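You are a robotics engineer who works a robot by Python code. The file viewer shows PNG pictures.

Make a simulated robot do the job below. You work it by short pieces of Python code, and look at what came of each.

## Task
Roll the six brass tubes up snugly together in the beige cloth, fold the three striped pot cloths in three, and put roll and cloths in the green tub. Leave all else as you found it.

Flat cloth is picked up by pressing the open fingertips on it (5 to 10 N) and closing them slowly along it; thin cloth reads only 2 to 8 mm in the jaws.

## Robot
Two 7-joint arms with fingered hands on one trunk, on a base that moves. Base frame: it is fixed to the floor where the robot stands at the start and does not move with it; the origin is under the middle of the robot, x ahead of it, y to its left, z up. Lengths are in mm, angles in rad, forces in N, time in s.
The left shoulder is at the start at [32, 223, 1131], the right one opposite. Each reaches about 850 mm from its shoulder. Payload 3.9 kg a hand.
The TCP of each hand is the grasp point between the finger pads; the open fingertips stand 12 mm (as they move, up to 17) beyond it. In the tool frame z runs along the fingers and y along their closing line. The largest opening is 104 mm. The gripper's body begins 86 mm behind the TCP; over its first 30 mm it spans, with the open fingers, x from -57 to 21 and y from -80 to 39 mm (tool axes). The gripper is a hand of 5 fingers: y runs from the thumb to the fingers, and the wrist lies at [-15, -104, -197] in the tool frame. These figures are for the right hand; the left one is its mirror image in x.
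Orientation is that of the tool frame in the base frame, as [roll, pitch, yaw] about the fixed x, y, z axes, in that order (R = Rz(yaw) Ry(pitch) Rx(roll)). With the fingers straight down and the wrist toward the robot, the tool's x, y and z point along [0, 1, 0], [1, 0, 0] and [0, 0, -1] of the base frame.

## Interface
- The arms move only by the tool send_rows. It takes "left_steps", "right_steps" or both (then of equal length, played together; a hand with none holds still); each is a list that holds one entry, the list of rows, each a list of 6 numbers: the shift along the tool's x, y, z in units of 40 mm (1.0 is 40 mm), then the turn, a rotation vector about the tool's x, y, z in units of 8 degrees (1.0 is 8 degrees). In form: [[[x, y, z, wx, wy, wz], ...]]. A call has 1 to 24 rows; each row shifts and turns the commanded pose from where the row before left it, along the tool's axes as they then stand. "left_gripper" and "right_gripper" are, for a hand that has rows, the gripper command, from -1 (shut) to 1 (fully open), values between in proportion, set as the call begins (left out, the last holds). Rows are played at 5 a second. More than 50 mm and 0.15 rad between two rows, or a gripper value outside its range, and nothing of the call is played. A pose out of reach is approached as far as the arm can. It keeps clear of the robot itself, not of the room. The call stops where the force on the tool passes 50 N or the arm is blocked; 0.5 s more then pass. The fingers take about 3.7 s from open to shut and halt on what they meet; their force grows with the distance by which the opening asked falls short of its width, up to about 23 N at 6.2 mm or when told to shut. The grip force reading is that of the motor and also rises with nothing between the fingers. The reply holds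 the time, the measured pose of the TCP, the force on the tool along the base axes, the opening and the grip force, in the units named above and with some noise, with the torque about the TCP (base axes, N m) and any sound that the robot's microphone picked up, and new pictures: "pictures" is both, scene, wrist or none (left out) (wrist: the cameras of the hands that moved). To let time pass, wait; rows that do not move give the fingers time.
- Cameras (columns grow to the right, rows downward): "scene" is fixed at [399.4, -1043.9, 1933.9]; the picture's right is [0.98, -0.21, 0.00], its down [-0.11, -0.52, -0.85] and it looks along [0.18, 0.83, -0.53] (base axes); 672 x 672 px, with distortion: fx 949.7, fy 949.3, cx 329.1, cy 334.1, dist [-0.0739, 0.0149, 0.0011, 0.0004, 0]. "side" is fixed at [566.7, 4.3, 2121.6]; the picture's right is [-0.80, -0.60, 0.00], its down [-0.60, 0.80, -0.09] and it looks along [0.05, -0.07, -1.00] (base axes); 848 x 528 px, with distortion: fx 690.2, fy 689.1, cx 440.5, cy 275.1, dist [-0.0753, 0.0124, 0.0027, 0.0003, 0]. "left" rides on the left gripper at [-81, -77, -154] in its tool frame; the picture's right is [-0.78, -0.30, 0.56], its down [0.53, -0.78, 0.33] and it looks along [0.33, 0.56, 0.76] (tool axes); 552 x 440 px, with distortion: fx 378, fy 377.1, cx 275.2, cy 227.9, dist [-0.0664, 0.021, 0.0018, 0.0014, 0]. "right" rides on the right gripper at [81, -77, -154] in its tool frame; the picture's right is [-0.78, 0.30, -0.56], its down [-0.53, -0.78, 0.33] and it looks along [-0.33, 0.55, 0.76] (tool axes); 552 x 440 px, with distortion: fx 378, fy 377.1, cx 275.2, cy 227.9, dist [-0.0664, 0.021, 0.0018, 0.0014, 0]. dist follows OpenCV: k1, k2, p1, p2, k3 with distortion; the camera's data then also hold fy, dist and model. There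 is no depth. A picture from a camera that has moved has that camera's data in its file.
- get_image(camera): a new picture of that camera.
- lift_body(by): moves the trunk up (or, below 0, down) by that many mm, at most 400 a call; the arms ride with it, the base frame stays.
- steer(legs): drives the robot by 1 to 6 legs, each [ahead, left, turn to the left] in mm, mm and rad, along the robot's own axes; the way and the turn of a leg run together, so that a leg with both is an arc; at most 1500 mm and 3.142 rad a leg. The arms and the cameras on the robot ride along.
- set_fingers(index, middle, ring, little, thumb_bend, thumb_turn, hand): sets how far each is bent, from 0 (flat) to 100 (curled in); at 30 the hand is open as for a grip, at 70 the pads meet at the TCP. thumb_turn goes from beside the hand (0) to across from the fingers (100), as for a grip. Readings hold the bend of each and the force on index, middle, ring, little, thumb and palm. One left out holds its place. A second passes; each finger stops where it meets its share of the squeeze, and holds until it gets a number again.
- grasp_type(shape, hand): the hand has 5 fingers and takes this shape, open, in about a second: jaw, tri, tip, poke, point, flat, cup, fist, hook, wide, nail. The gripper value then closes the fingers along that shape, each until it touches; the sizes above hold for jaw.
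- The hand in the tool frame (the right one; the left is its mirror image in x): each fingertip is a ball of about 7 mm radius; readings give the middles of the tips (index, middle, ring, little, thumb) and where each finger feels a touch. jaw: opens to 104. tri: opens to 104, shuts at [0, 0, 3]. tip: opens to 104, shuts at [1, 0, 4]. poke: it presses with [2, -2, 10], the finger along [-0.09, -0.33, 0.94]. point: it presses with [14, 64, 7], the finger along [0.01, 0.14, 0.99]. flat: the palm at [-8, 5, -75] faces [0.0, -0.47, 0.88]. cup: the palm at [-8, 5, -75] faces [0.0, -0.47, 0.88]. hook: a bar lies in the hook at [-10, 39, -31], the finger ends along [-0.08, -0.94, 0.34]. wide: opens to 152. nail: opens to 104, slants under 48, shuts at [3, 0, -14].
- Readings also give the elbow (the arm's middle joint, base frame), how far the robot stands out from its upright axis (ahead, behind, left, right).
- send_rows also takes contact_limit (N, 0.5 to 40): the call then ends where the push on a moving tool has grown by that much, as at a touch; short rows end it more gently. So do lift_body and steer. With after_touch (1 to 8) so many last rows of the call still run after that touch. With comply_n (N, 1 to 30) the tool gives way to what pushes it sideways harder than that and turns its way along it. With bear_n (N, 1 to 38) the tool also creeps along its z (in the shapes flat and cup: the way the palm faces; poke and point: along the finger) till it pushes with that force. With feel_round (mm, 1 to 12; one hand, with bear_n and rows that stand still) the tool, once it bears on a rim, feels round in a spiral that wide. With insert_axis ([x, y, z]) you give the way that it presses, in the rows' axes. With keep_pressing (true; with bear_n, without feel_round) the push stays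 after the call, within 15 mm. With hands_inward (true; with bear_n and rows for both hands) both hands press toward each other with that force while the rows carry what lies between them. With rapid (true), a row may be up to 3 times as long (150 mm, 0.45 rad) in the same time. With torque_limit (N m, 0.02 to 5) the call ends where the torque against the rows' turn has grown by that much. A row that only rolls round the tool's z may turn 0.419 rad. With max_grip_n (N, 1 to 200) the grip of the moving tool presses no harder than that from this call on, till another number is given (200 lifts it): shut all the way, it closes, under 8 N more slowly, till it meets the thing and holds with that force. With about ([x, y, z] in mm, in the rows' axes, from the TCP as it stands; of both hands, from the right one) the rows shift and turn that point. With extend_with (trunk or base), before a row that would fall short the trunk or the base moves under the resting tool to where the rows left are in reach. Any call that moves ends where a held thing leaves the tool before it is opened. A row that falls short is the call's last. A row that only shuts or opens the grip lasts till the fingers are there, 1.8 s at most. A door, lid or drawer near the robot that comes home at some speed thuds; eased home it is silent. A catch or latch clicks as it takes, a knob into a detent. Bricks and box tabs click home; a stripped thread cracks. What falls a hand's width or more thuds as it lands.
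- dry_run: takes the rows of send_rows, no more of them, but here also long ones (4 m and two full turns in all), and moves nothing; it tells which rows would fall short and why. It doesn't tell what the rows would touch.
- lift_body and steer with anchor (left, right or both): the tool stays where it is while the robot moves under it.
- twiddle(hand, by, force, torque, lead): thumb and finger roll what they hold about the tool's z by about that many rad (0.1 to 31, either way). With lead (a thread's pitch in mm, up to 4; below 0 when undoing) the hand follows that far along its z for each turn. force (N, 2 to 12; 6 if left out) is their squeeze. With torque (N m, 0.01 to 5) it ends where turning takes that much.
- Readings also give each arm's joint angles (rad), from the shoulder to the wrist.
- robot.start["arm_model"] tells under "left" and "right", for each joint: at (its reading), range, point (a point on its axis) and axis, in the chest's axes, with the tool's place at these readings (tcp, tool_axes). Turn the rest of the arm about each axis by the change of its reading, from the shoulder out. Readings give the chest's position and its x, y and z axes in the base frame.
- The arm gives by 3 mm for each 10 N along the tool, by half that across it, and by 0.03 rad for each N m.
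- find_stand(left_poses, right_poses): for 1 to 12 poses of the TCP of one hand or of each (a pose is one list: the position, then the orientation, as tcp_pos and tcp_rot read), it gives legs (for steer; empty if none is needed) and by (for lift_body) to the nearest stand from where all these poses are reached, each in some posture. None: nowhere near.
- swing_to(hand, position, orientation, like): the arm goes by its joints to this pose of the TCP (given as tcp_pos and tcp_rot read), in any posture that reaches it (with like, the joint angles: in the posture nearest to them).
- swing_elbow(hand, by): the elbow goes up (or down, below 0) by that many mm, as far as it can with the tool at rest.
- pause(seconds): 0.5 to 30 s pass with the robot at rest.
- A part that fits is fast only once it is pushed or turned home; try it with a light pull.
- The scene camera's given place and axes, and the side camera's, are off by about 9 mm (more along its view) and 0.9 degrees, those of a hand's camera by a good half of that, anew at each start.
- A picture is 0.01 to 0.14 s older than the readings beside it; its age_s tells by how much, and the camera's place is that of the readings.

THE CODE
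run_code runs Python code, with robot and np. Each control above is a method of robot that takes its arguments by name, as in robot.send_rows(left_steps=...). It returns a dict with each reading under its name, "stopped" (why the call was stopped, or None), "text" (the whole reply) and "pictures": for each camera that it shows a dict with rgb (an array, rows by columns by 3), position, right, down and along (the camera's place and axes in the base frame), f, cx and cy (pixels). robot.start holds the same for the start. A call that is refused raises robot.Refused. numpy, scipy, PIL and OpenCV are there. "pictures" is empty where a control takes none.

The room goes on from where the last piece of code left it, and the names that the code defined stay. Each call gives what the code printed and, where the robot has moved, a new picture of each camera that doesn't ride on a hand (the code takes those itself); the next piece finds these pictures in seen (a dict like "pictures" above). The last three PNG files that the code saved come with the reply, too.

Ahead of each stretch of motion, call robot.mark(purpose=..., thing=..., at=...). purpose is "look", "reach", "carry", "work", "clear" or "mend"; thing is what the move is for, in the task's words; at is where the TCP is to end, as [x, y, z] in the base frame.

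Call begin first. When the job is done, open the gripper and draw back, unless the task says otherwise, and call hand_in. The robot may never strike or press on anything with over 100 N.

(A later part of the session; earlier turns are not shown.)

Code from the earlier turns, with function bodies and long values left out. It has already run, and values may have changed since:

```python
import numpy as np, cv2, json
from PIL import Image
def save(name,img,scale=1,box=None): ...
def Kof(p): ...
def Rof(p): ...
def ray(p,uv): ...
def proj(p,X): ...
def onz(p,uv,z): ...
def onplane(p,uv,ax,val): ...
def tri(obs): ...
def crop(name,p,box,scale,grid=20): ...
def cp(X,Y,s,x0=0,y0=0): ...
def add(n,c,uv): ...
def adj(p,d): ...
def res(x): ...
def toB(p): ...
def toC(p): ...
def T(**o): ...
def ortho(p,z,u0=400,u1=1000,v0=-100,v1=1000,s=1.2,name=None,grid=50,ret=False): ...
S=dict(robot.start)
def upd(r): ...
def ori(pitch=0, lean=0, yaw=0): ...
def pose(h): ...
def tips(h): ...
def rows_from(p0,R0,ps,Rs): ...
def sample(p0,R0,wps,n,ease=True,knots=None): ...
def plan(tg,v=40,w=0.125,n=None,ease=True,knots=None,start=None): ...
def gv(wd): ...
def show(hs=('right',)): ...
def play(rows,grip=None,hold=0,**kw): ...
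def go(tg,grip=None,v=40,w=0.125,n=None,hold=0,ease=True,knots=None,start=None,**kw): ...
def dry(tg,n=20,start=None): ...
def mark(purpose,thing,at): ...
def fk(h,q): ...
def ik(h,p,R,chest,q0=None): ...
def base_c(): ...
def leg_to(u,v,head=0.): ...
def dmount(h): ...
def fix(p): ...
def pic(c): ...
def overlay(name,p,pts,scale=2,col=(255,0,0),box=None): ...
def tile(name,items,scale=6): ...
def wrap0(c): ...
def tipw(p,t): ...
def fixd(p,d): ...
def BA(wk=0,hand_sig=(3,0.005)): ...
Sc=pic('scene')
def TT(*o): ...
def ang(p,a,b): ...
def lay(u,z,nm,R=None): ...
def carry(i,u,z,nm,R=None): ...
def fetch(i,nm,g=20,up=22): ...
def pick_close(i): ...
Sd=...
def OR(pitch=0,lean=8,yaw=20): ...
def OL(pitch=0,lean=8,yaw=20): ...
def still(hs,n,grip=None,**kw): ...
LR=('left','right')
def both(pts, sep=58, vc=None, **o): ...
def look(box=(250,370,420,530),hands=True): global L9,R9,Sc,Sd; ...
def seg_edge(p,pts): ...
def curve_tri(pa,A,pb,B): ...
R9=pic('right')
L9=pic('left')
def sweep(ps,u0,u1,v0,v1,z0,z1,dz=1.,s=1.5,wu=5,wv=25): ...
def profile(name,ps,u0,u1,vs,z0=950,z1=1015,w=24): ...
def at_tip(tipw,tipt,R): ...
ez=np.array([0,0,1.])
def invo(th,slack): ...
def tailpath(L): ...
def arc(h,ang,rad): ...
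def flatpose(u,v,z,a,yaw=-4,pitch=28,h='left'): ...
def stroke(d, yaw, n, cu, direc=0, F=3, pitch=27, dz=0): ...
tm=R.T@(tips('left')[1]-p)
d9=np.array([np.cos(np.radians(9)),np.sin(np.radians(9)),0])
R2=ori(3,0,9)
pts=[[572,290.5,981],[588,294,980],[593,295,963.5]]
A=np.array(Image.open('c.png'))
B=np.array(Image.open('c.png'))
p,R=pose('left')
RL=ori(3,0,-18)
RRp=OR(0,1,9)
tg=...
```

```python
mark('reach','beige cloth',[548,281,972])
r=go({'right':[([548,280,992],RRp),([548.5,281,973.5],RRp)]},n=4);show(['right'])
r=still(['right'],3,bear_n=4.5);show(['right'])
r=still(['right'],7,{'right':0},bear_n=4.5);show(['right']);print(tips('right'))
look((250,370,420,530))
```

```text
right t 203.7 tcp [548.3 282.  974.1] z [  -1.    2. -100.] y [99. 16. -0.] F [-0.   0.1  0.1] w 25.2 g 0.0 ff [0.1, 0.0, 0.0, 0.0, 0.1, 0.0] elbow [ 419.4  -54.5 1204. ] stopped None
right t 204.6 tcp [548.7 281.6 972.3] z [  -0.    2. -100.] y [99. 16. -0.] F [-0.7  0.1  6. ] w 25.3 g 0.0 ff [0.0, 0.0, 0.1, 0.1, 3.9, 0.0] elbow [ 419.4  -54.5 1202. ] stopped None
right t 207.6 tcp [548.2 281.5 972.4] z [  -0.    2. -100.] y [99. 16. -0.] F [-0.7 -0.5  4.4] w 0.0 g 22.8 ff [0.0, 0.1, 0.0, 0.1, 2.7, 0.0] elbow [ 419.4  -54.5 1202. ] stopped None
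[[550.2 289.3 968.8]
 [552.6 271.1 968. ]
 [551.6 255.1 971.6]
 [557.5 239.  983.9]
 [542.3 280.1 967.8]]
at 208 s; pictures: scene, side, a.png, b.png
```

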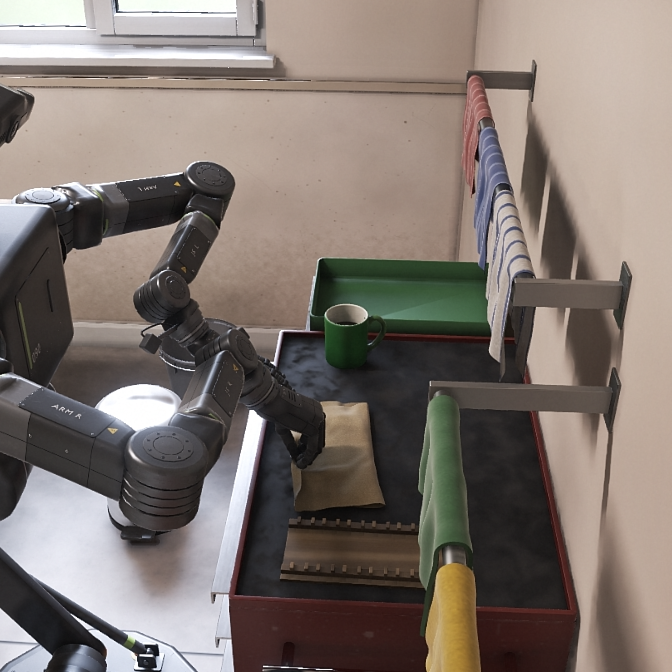

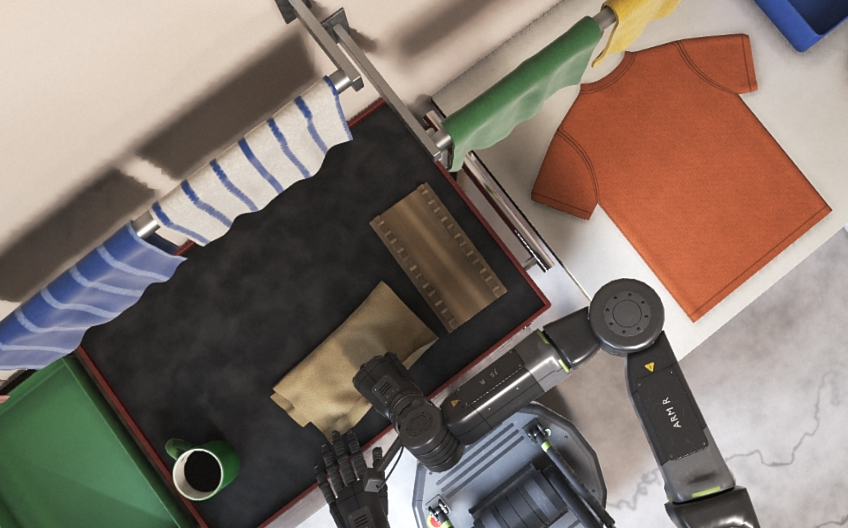

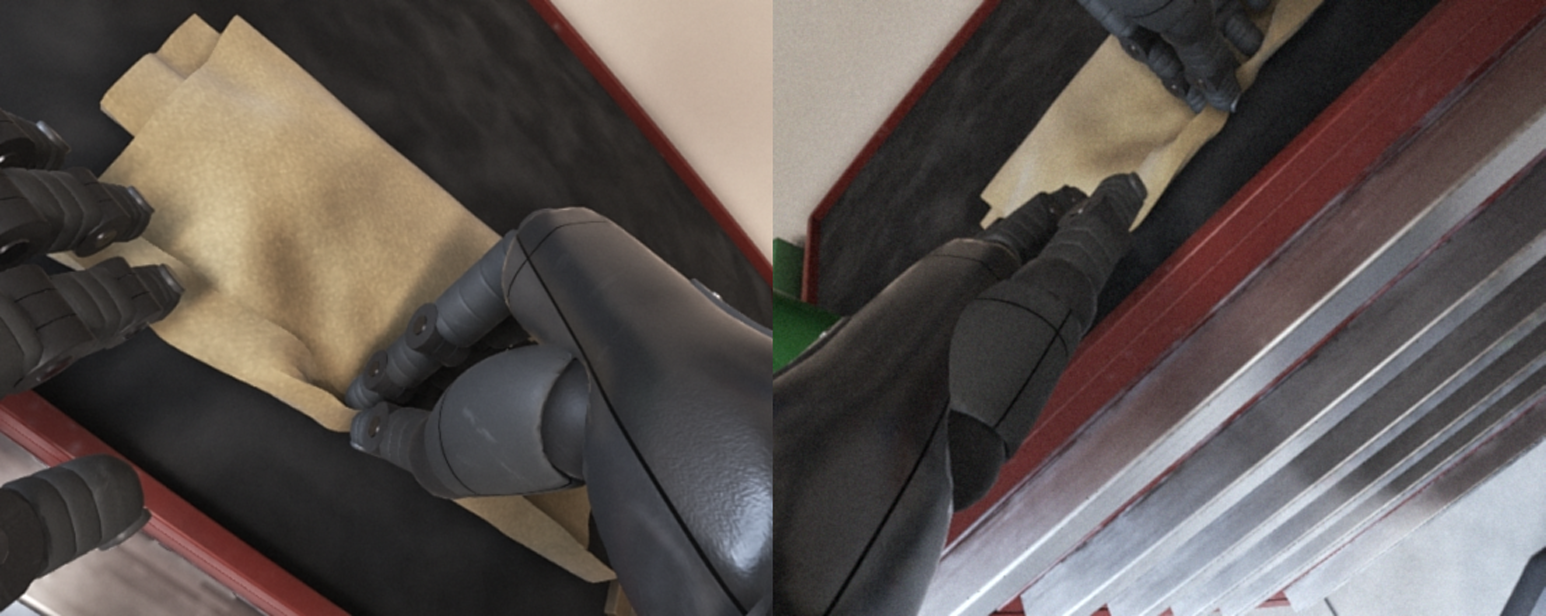

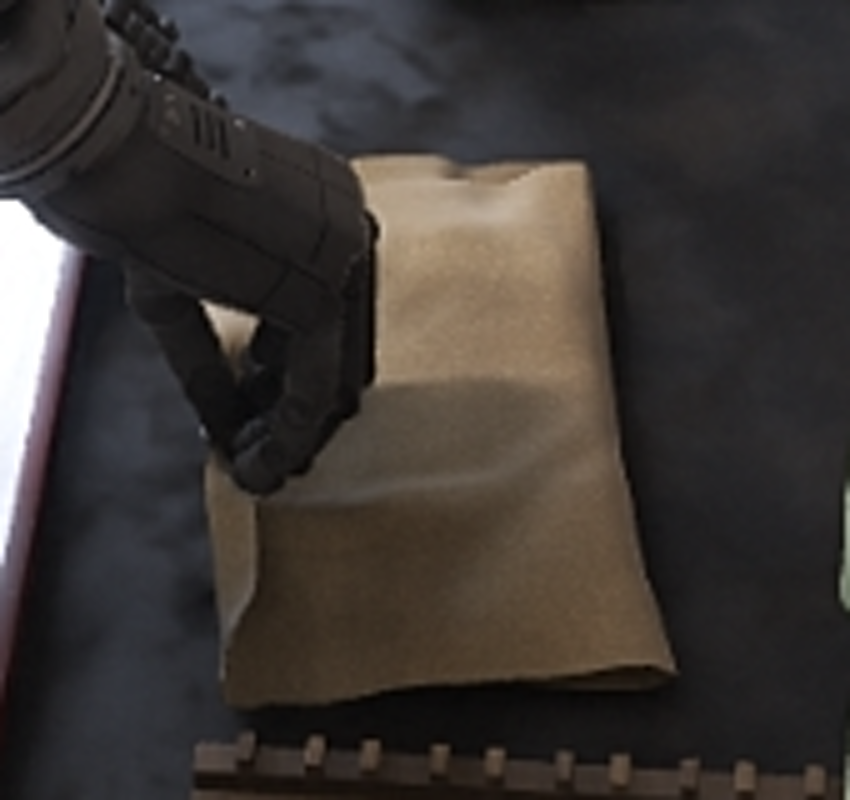

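```python
d8=np.array([np.cos(np.radians(8)),np.sin(np.radians(8)),0])
PR=pose('right')[0];C1=PR+105*d8;C1[2]=967
def inv2(deg,extra=0,C=None):
    C=C1 if C is None else C
    th=np.radians(deg);L=105+8*(np.pi-th)+extra
    return C+(8*np.sin(th)+L*np.cos(th))*d8+(-8*np.cos(th)+L*np.sin(th)+4.5)*ez
tg={'right':[(inv2(a,-3),RRp) for a in (170,150,130,110,92)]}
print(tg['right'][-1][0])
mark('work','beige cloth',tg['right'][-1][0])
r=go(tg,v=28);show(['right'])
look((250,350,420,530))
ortho(L9,970,520,720,130,480,s=2.6,name='c.png',grid=25)
```

```text
[ 656.1  296.7 1086. ]
right t 209.8 tcp [ 655.9  296.9 1084.4] z [  -0.    2. -100.] y [99. 16. -0.] F [ 0.2  0.1 -0.3] w 0.0 g 22.7 ff [0.0, 0.0, 0.0, 0.0, 0.0, 0.1] elbow [ 434.8  -17.  1259. ] stopped None
at 210 s; pictures: scene, side, a.png, b.png, c.png
```

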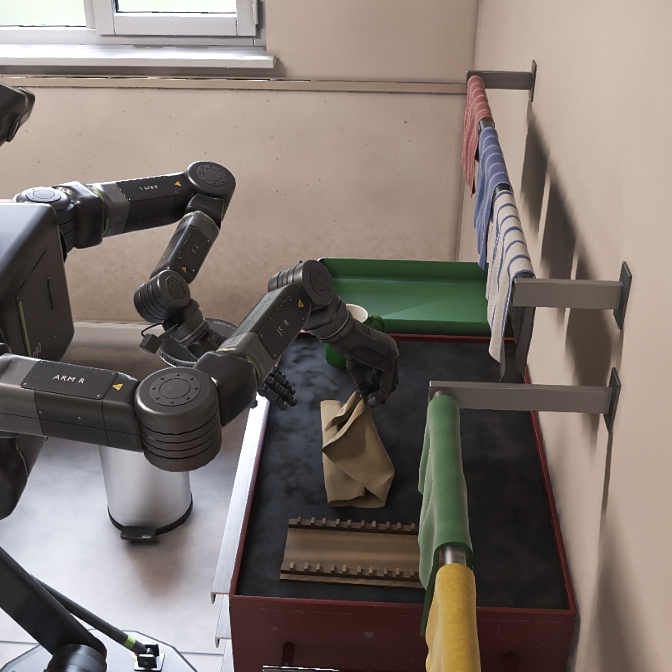

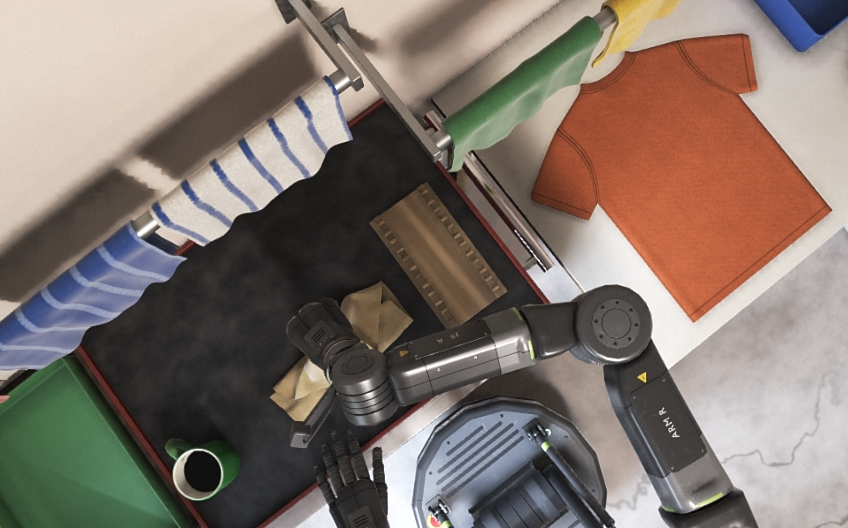

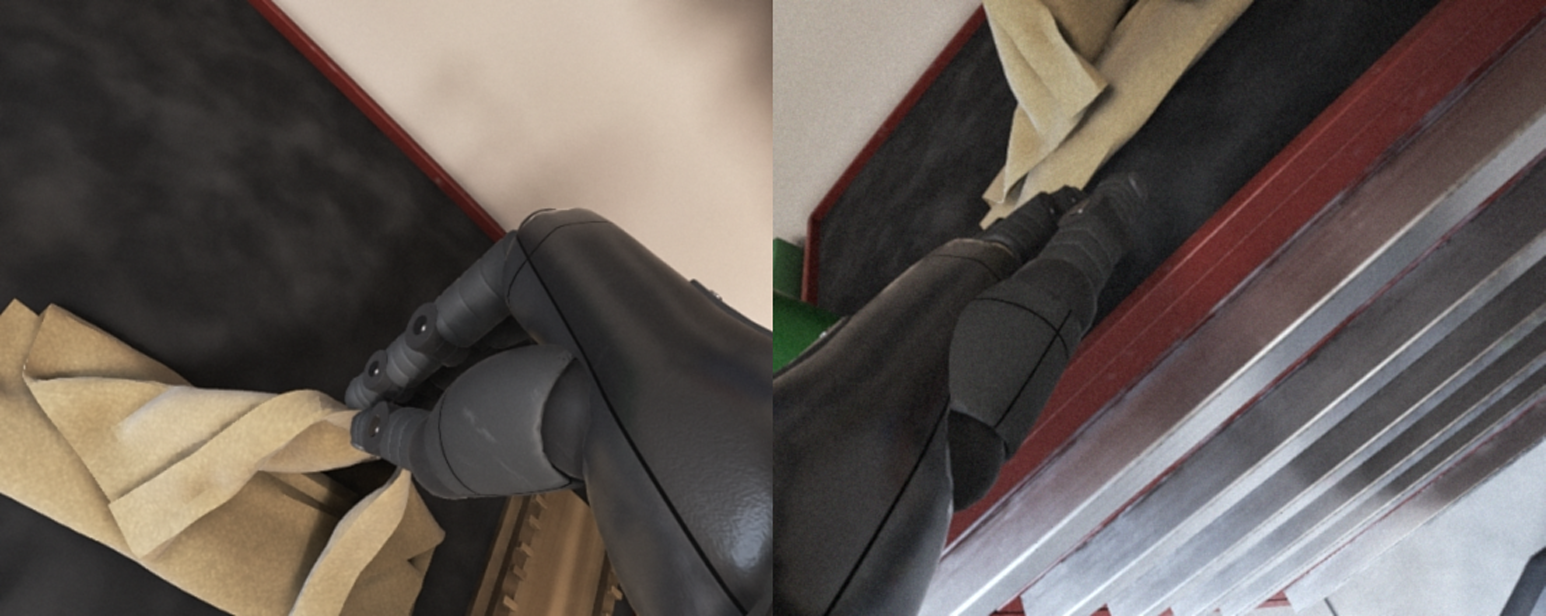

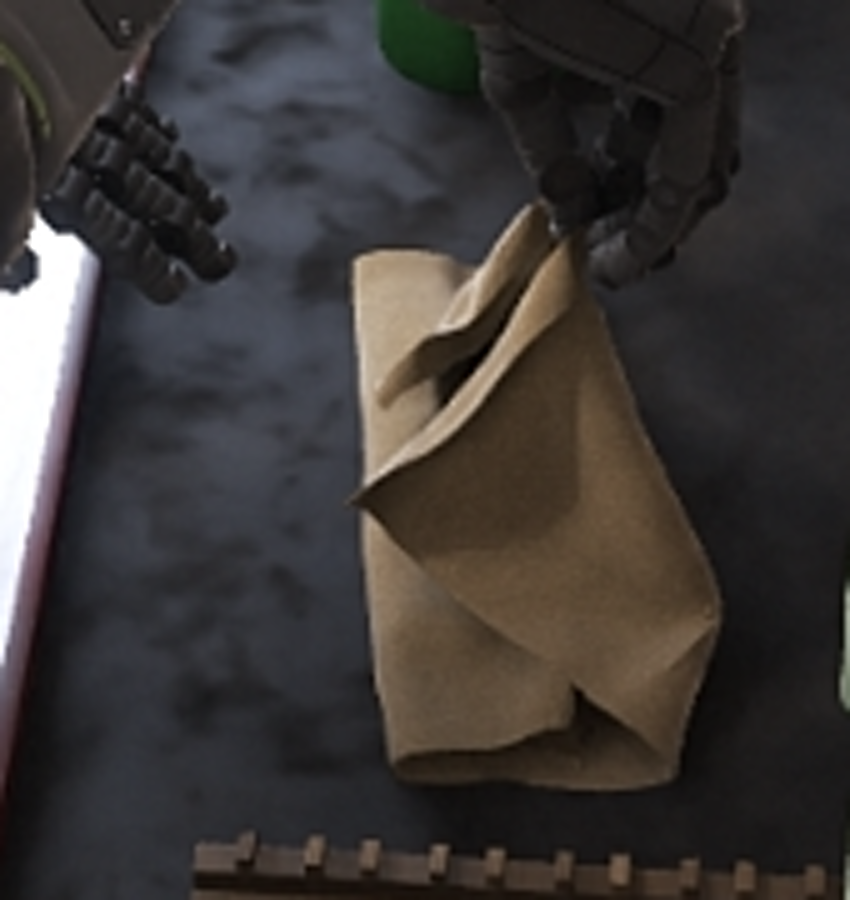

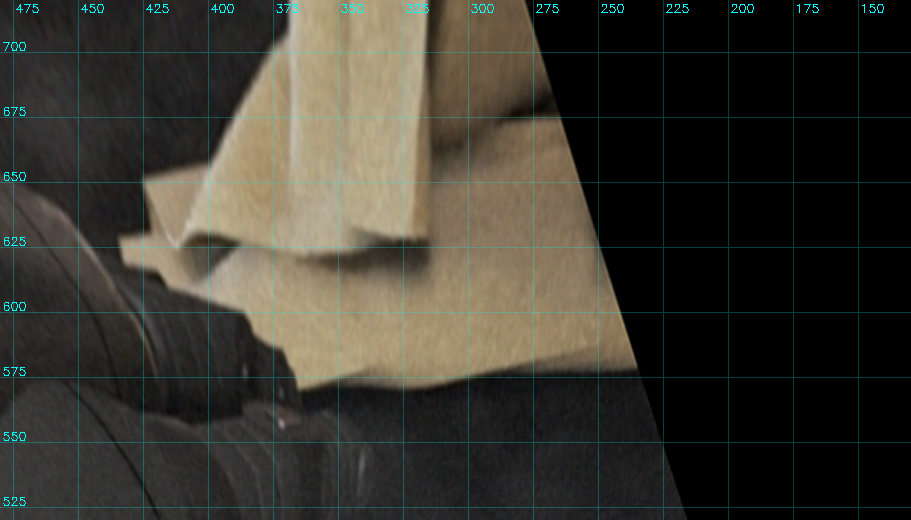

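```python
crop('a.png',R9,(0,200,330,440),3.6,grid=0)
crop('b.png',L9,(120,0,360,180),4.5,grid=0)
ortho(R9,974,540,720,150,470,s=3.2,name='c.png',grid=20)
```

```text
at 210 s; pictures: a.png, b.png, c.png
```

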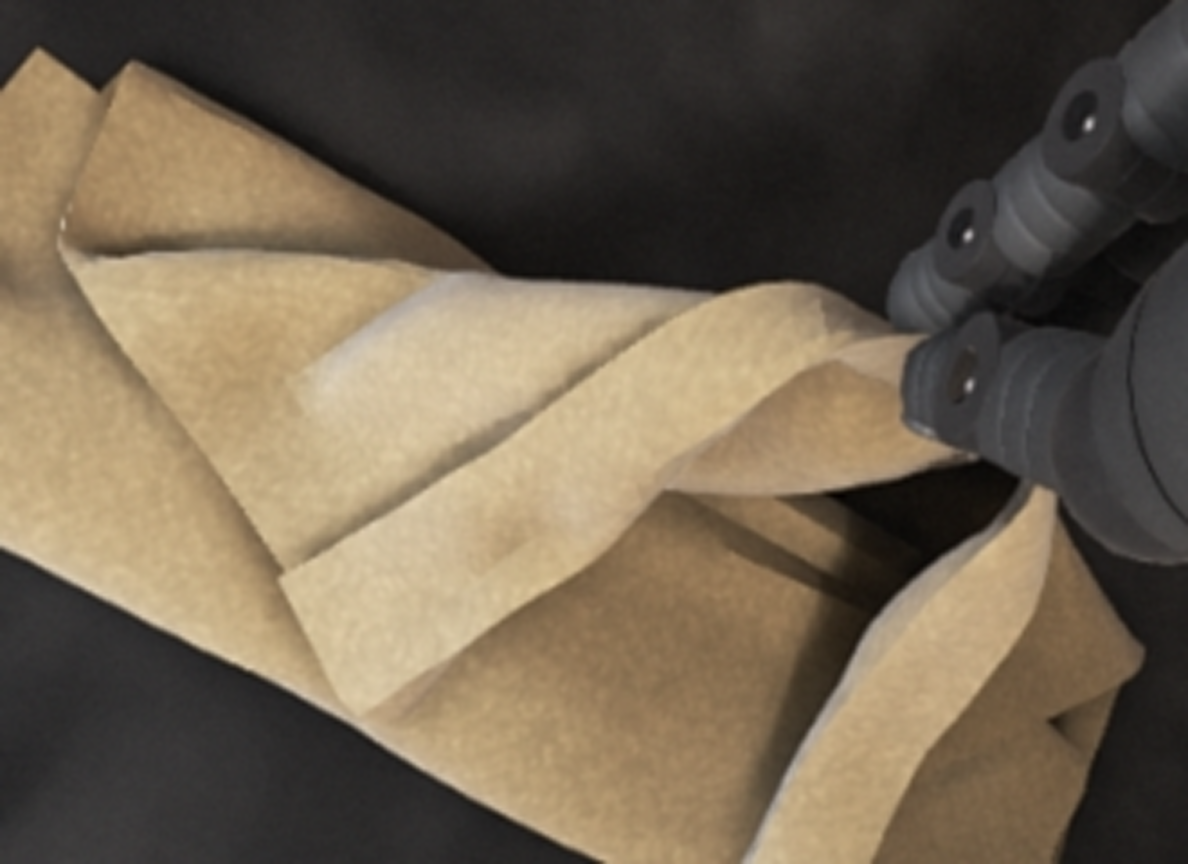

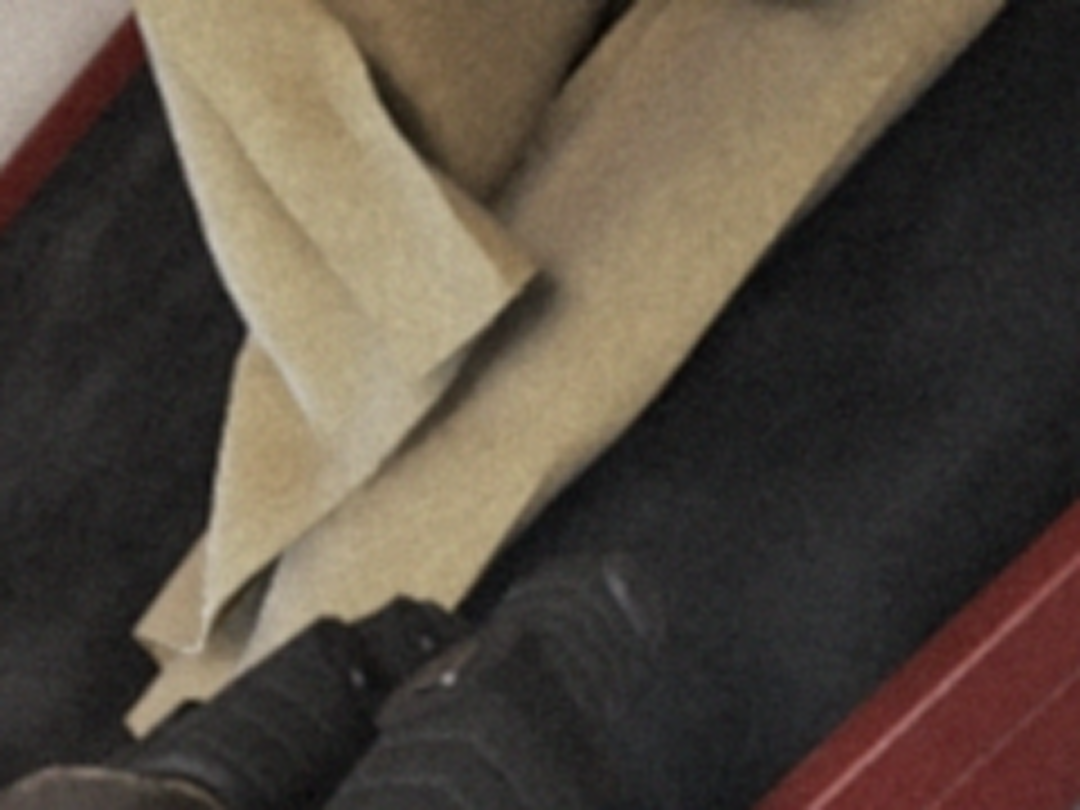

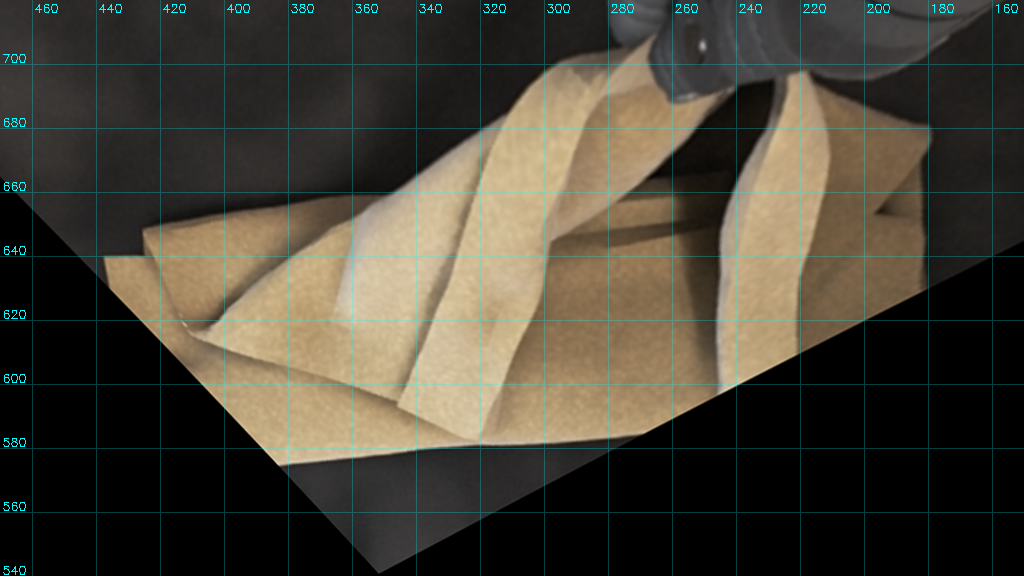

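```python
R2=ori(3,0,-2)
tg={'left':[(at_tip([548,330,990],tm,ori(3,0,-5)),ori(3,0,-5)),(at_tip([566,301,974],tm,R2),R2),(at_tip([574.5,300,966.5],tm,R2),R2)]}
mark('reach','beige cloth',tg['left'][-1][0])
dry(tg,n=7)
r=go(tg,n=7,hold=1);show(LR);print(tips('left'))
look((250,350,420,530))
ortho(L9,968,520,720,130,480,s=2.6,name='c.png',grid=25)
```

```text
every row is in reach
left fingertips at the last pose, as now bent (base frame): [[617.0, 113.0, 971.0], [634.0, 132.0, 967.0], [631.0, 155.0, 971.0], [617.0, 184.0, 982.0], [569.0, 99.0, 992.0]]
left t 211.9 tcp [469.2 291.7 942.2] z [   5.    0. -100.] y [100.  -4.   5.] F [0.1 0.1 0.5] w 0.0 g 0.0 ff [0.0, 0.1, 0.0, 0.0, 0.1, 0.1] elbow [ 405.3  605.3 1181. ] stopped None
right t 211.9 tcp [ 656.4  296.7 1083.9] z [  -0.    2. -100.] y [99. 16. -0.] F [-0.   0.1 -0.1] w 0.0 g 22.6 ff [0.0, 0.0, 0.1, 0.0, 0.1, 0.0] elbow [ 434.8  -17.  1262. ] stopped None
[[562.7 275.  970.7]
 [573.7 298.1 966.9]
 [565.8 319.3 971.1]
 [544.  343.5 982.5]
 [520.9 249.1 992. ]]
at 212 s; pictures: scene, side, a.png, b.png, c.png
```

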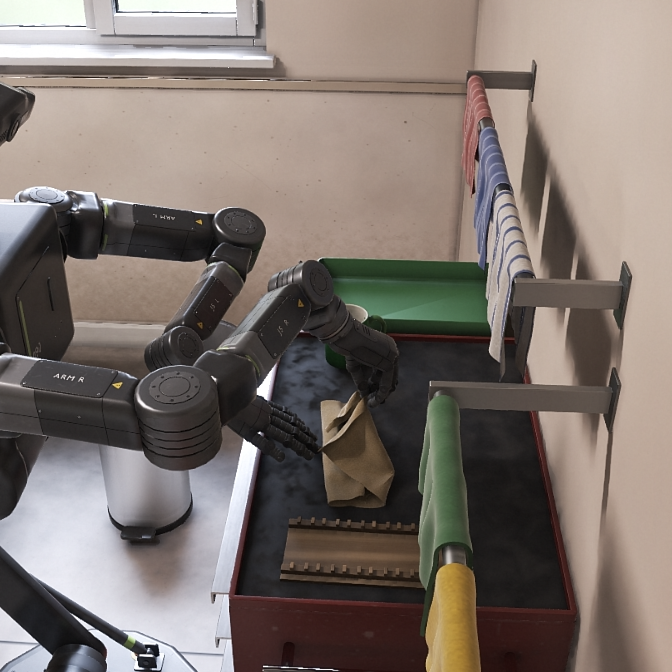

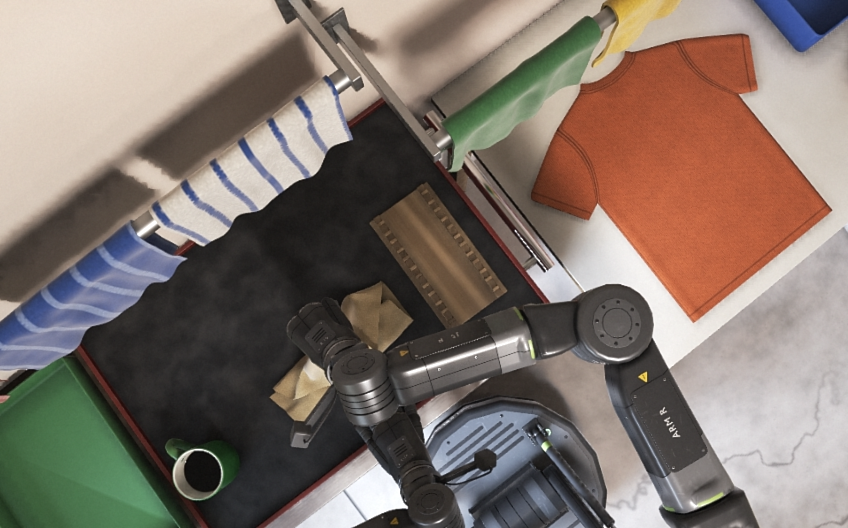

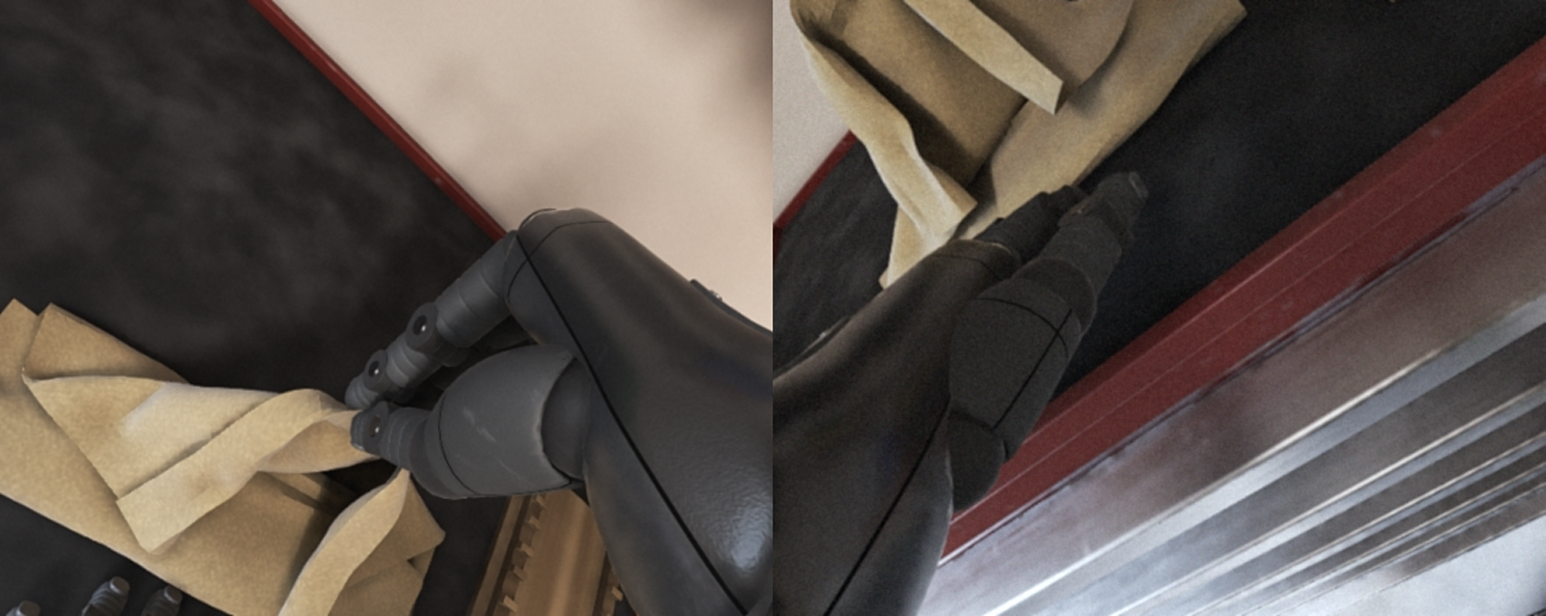

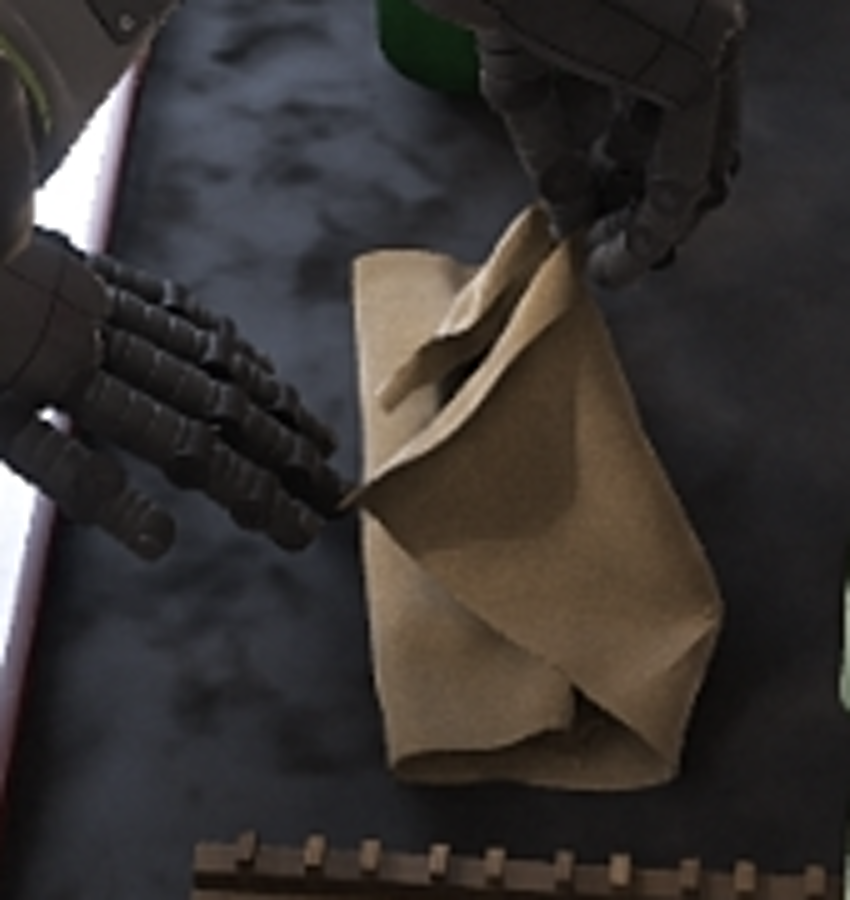

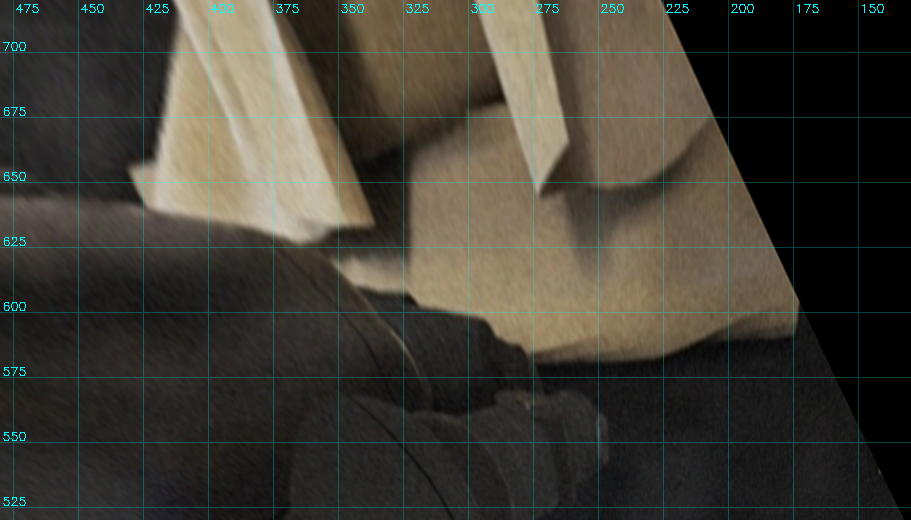

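```python
PR=pose('right')[0]
d4=np.array([np.cos(np.radians(4)),np.sin(np.radians(4)),0])
mark('work','beige cloth',PR-35*d4+[0,0,27])
r=go({'right':[(PR-12*d4+[0,0,14],RRp),(PR-35*d4+[0,0,27],RRp)]},n=8,hold=2);show(LR);print(S['right_mean force'],S['left_mean force'])
look((250,350,420,530))
ortho(R9,980,540,720,150,470,s=3.2,name='c.png',grid=20)
```

```text
left t 214.0 tcp [468.9 291.9 942.3] z [   5.    0. -100.] y [100.  -4.   5.] F [0.1 0.1 0.6] w 0.0 g 0.1 ff [0.0, 0.0, 0.0, 0.0, 0.1, 0.0] elbow [ 405.3  605.3 1181. ] stopped None
right t 214.0 tcp [ 621.2  294.2 1110.9] z [  -0.    1. -100.] y [99. 15. -0.] F [ 0.3  0.1 -0.4] w 0.0 g 22.9 ff [0.0, 0.0, 0.0, 0.1, 0.0, 0.1] elbow [ 431.5  -27.3 1276. ] stopped None
[0.23, 0.02, -0.4] [0.06, 0.14, 0.6]
at 214 s; pictures: scene, side, a.png, b.png, c.png
```

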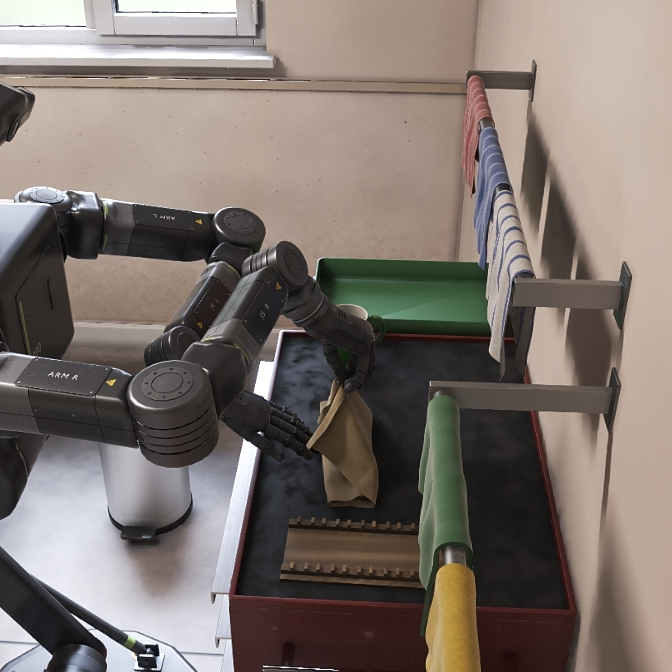

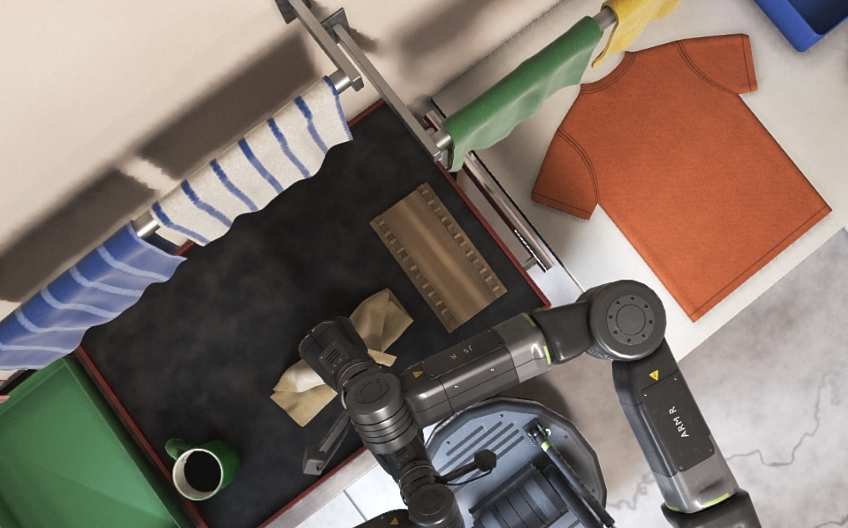

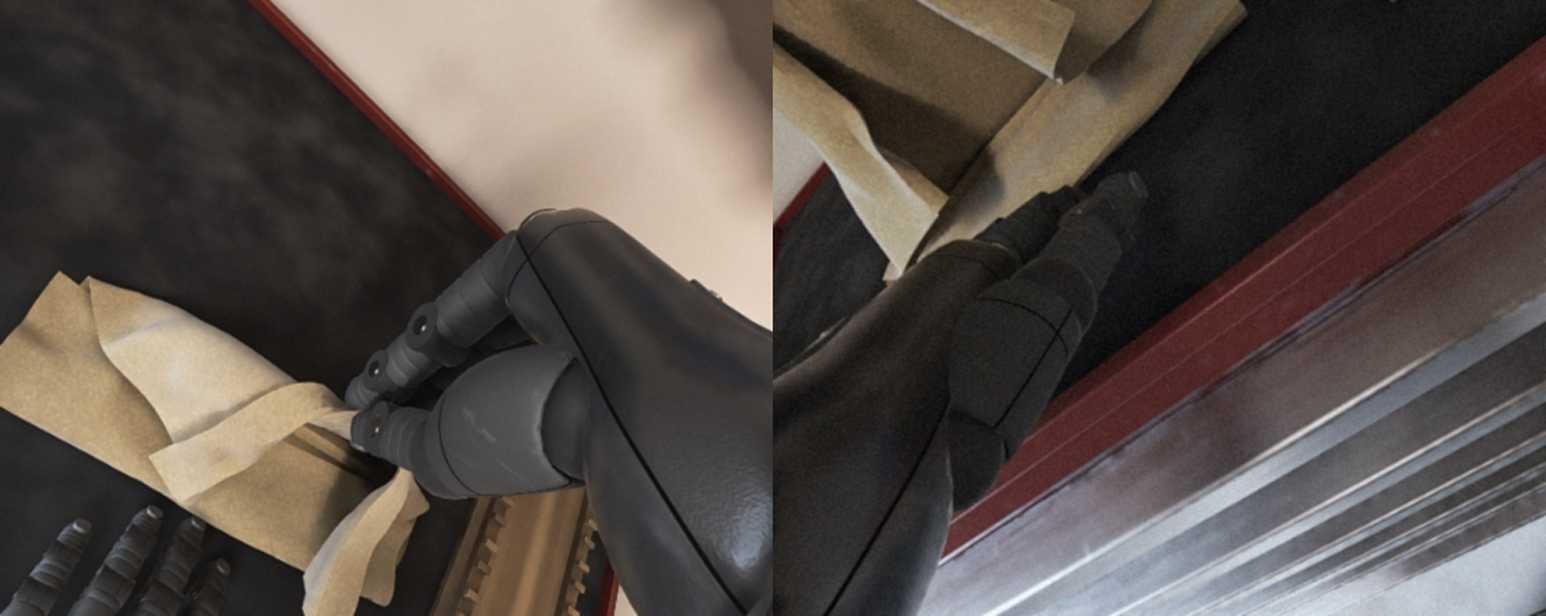

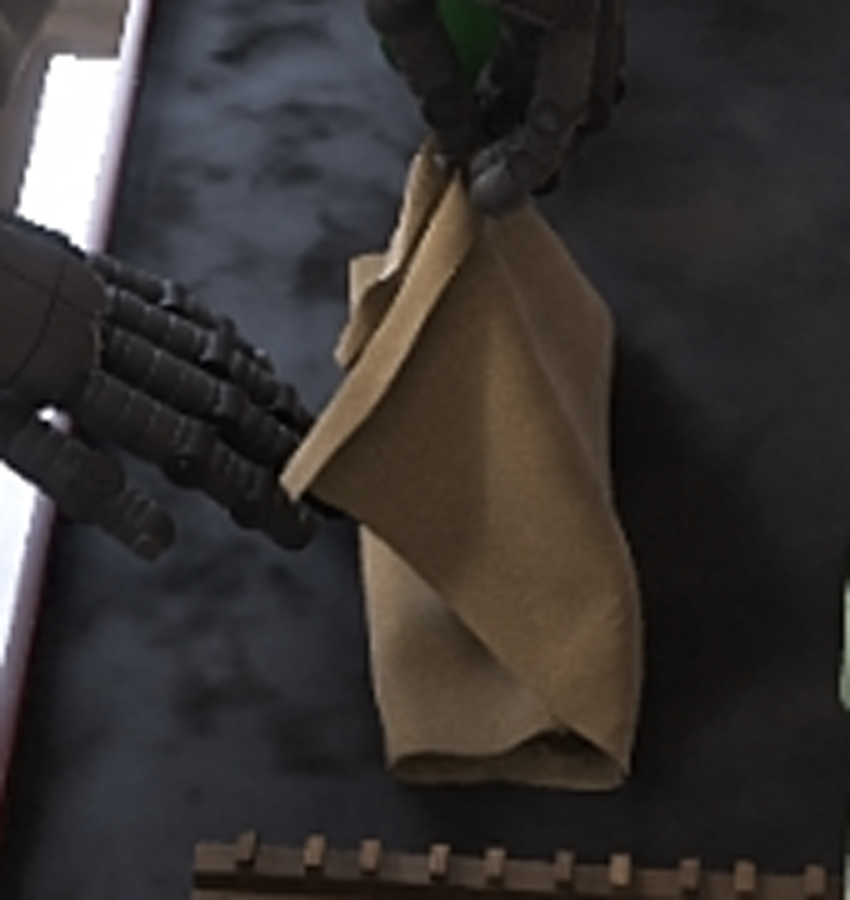

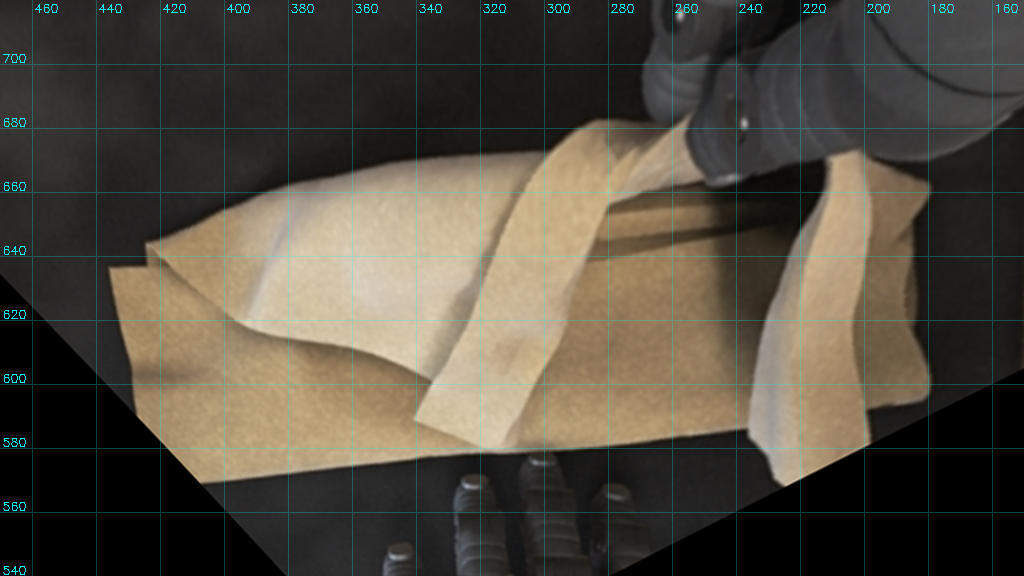

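```python
PR=pose('right')[0]
mark('work','beige cloth',PR-18*d4+[0,0,22])
r=go({'right':[(PR-18*d4+[0,0,22],RRp)]},n=7,hold=2);show(LR);print(S['right_mean force'],S['left_mean force'])
look((250,330,420,530))
ortho(R9,984,540,720,150,470,s=3.2,name='c.png',grid=20)
```

```text
left t 216.9 tcp [468.8 291.8 942.4] z [   5.    0. -100.] y [100.  -4.   5.] F [-0.3  0.1  0.6] w 0.0 g 0.0 ff [0.1, 0.1, 0.0, 0.0, 0.0, 0.0] elbow [ 405.3  605.3 1181. ] stopped None
right t 216.9 tcp [ 602.4  292.9 1132.2] z [   0.    2. -100.] y [99. 16.  1.] F [ 0.1  0.3 -0.6] w 0.0 g 22.8 ff [0.0, 0.0, 0.0, 0.0, 0.0, 0.1] elbow [ 429.2  -34.1 1285. ] stopped None
[0.36, 0.04, -0.73] [-0.29, 0.18, 0.6]
at 217 s; pictures: scene, side, a.png, b.png, c.png
```

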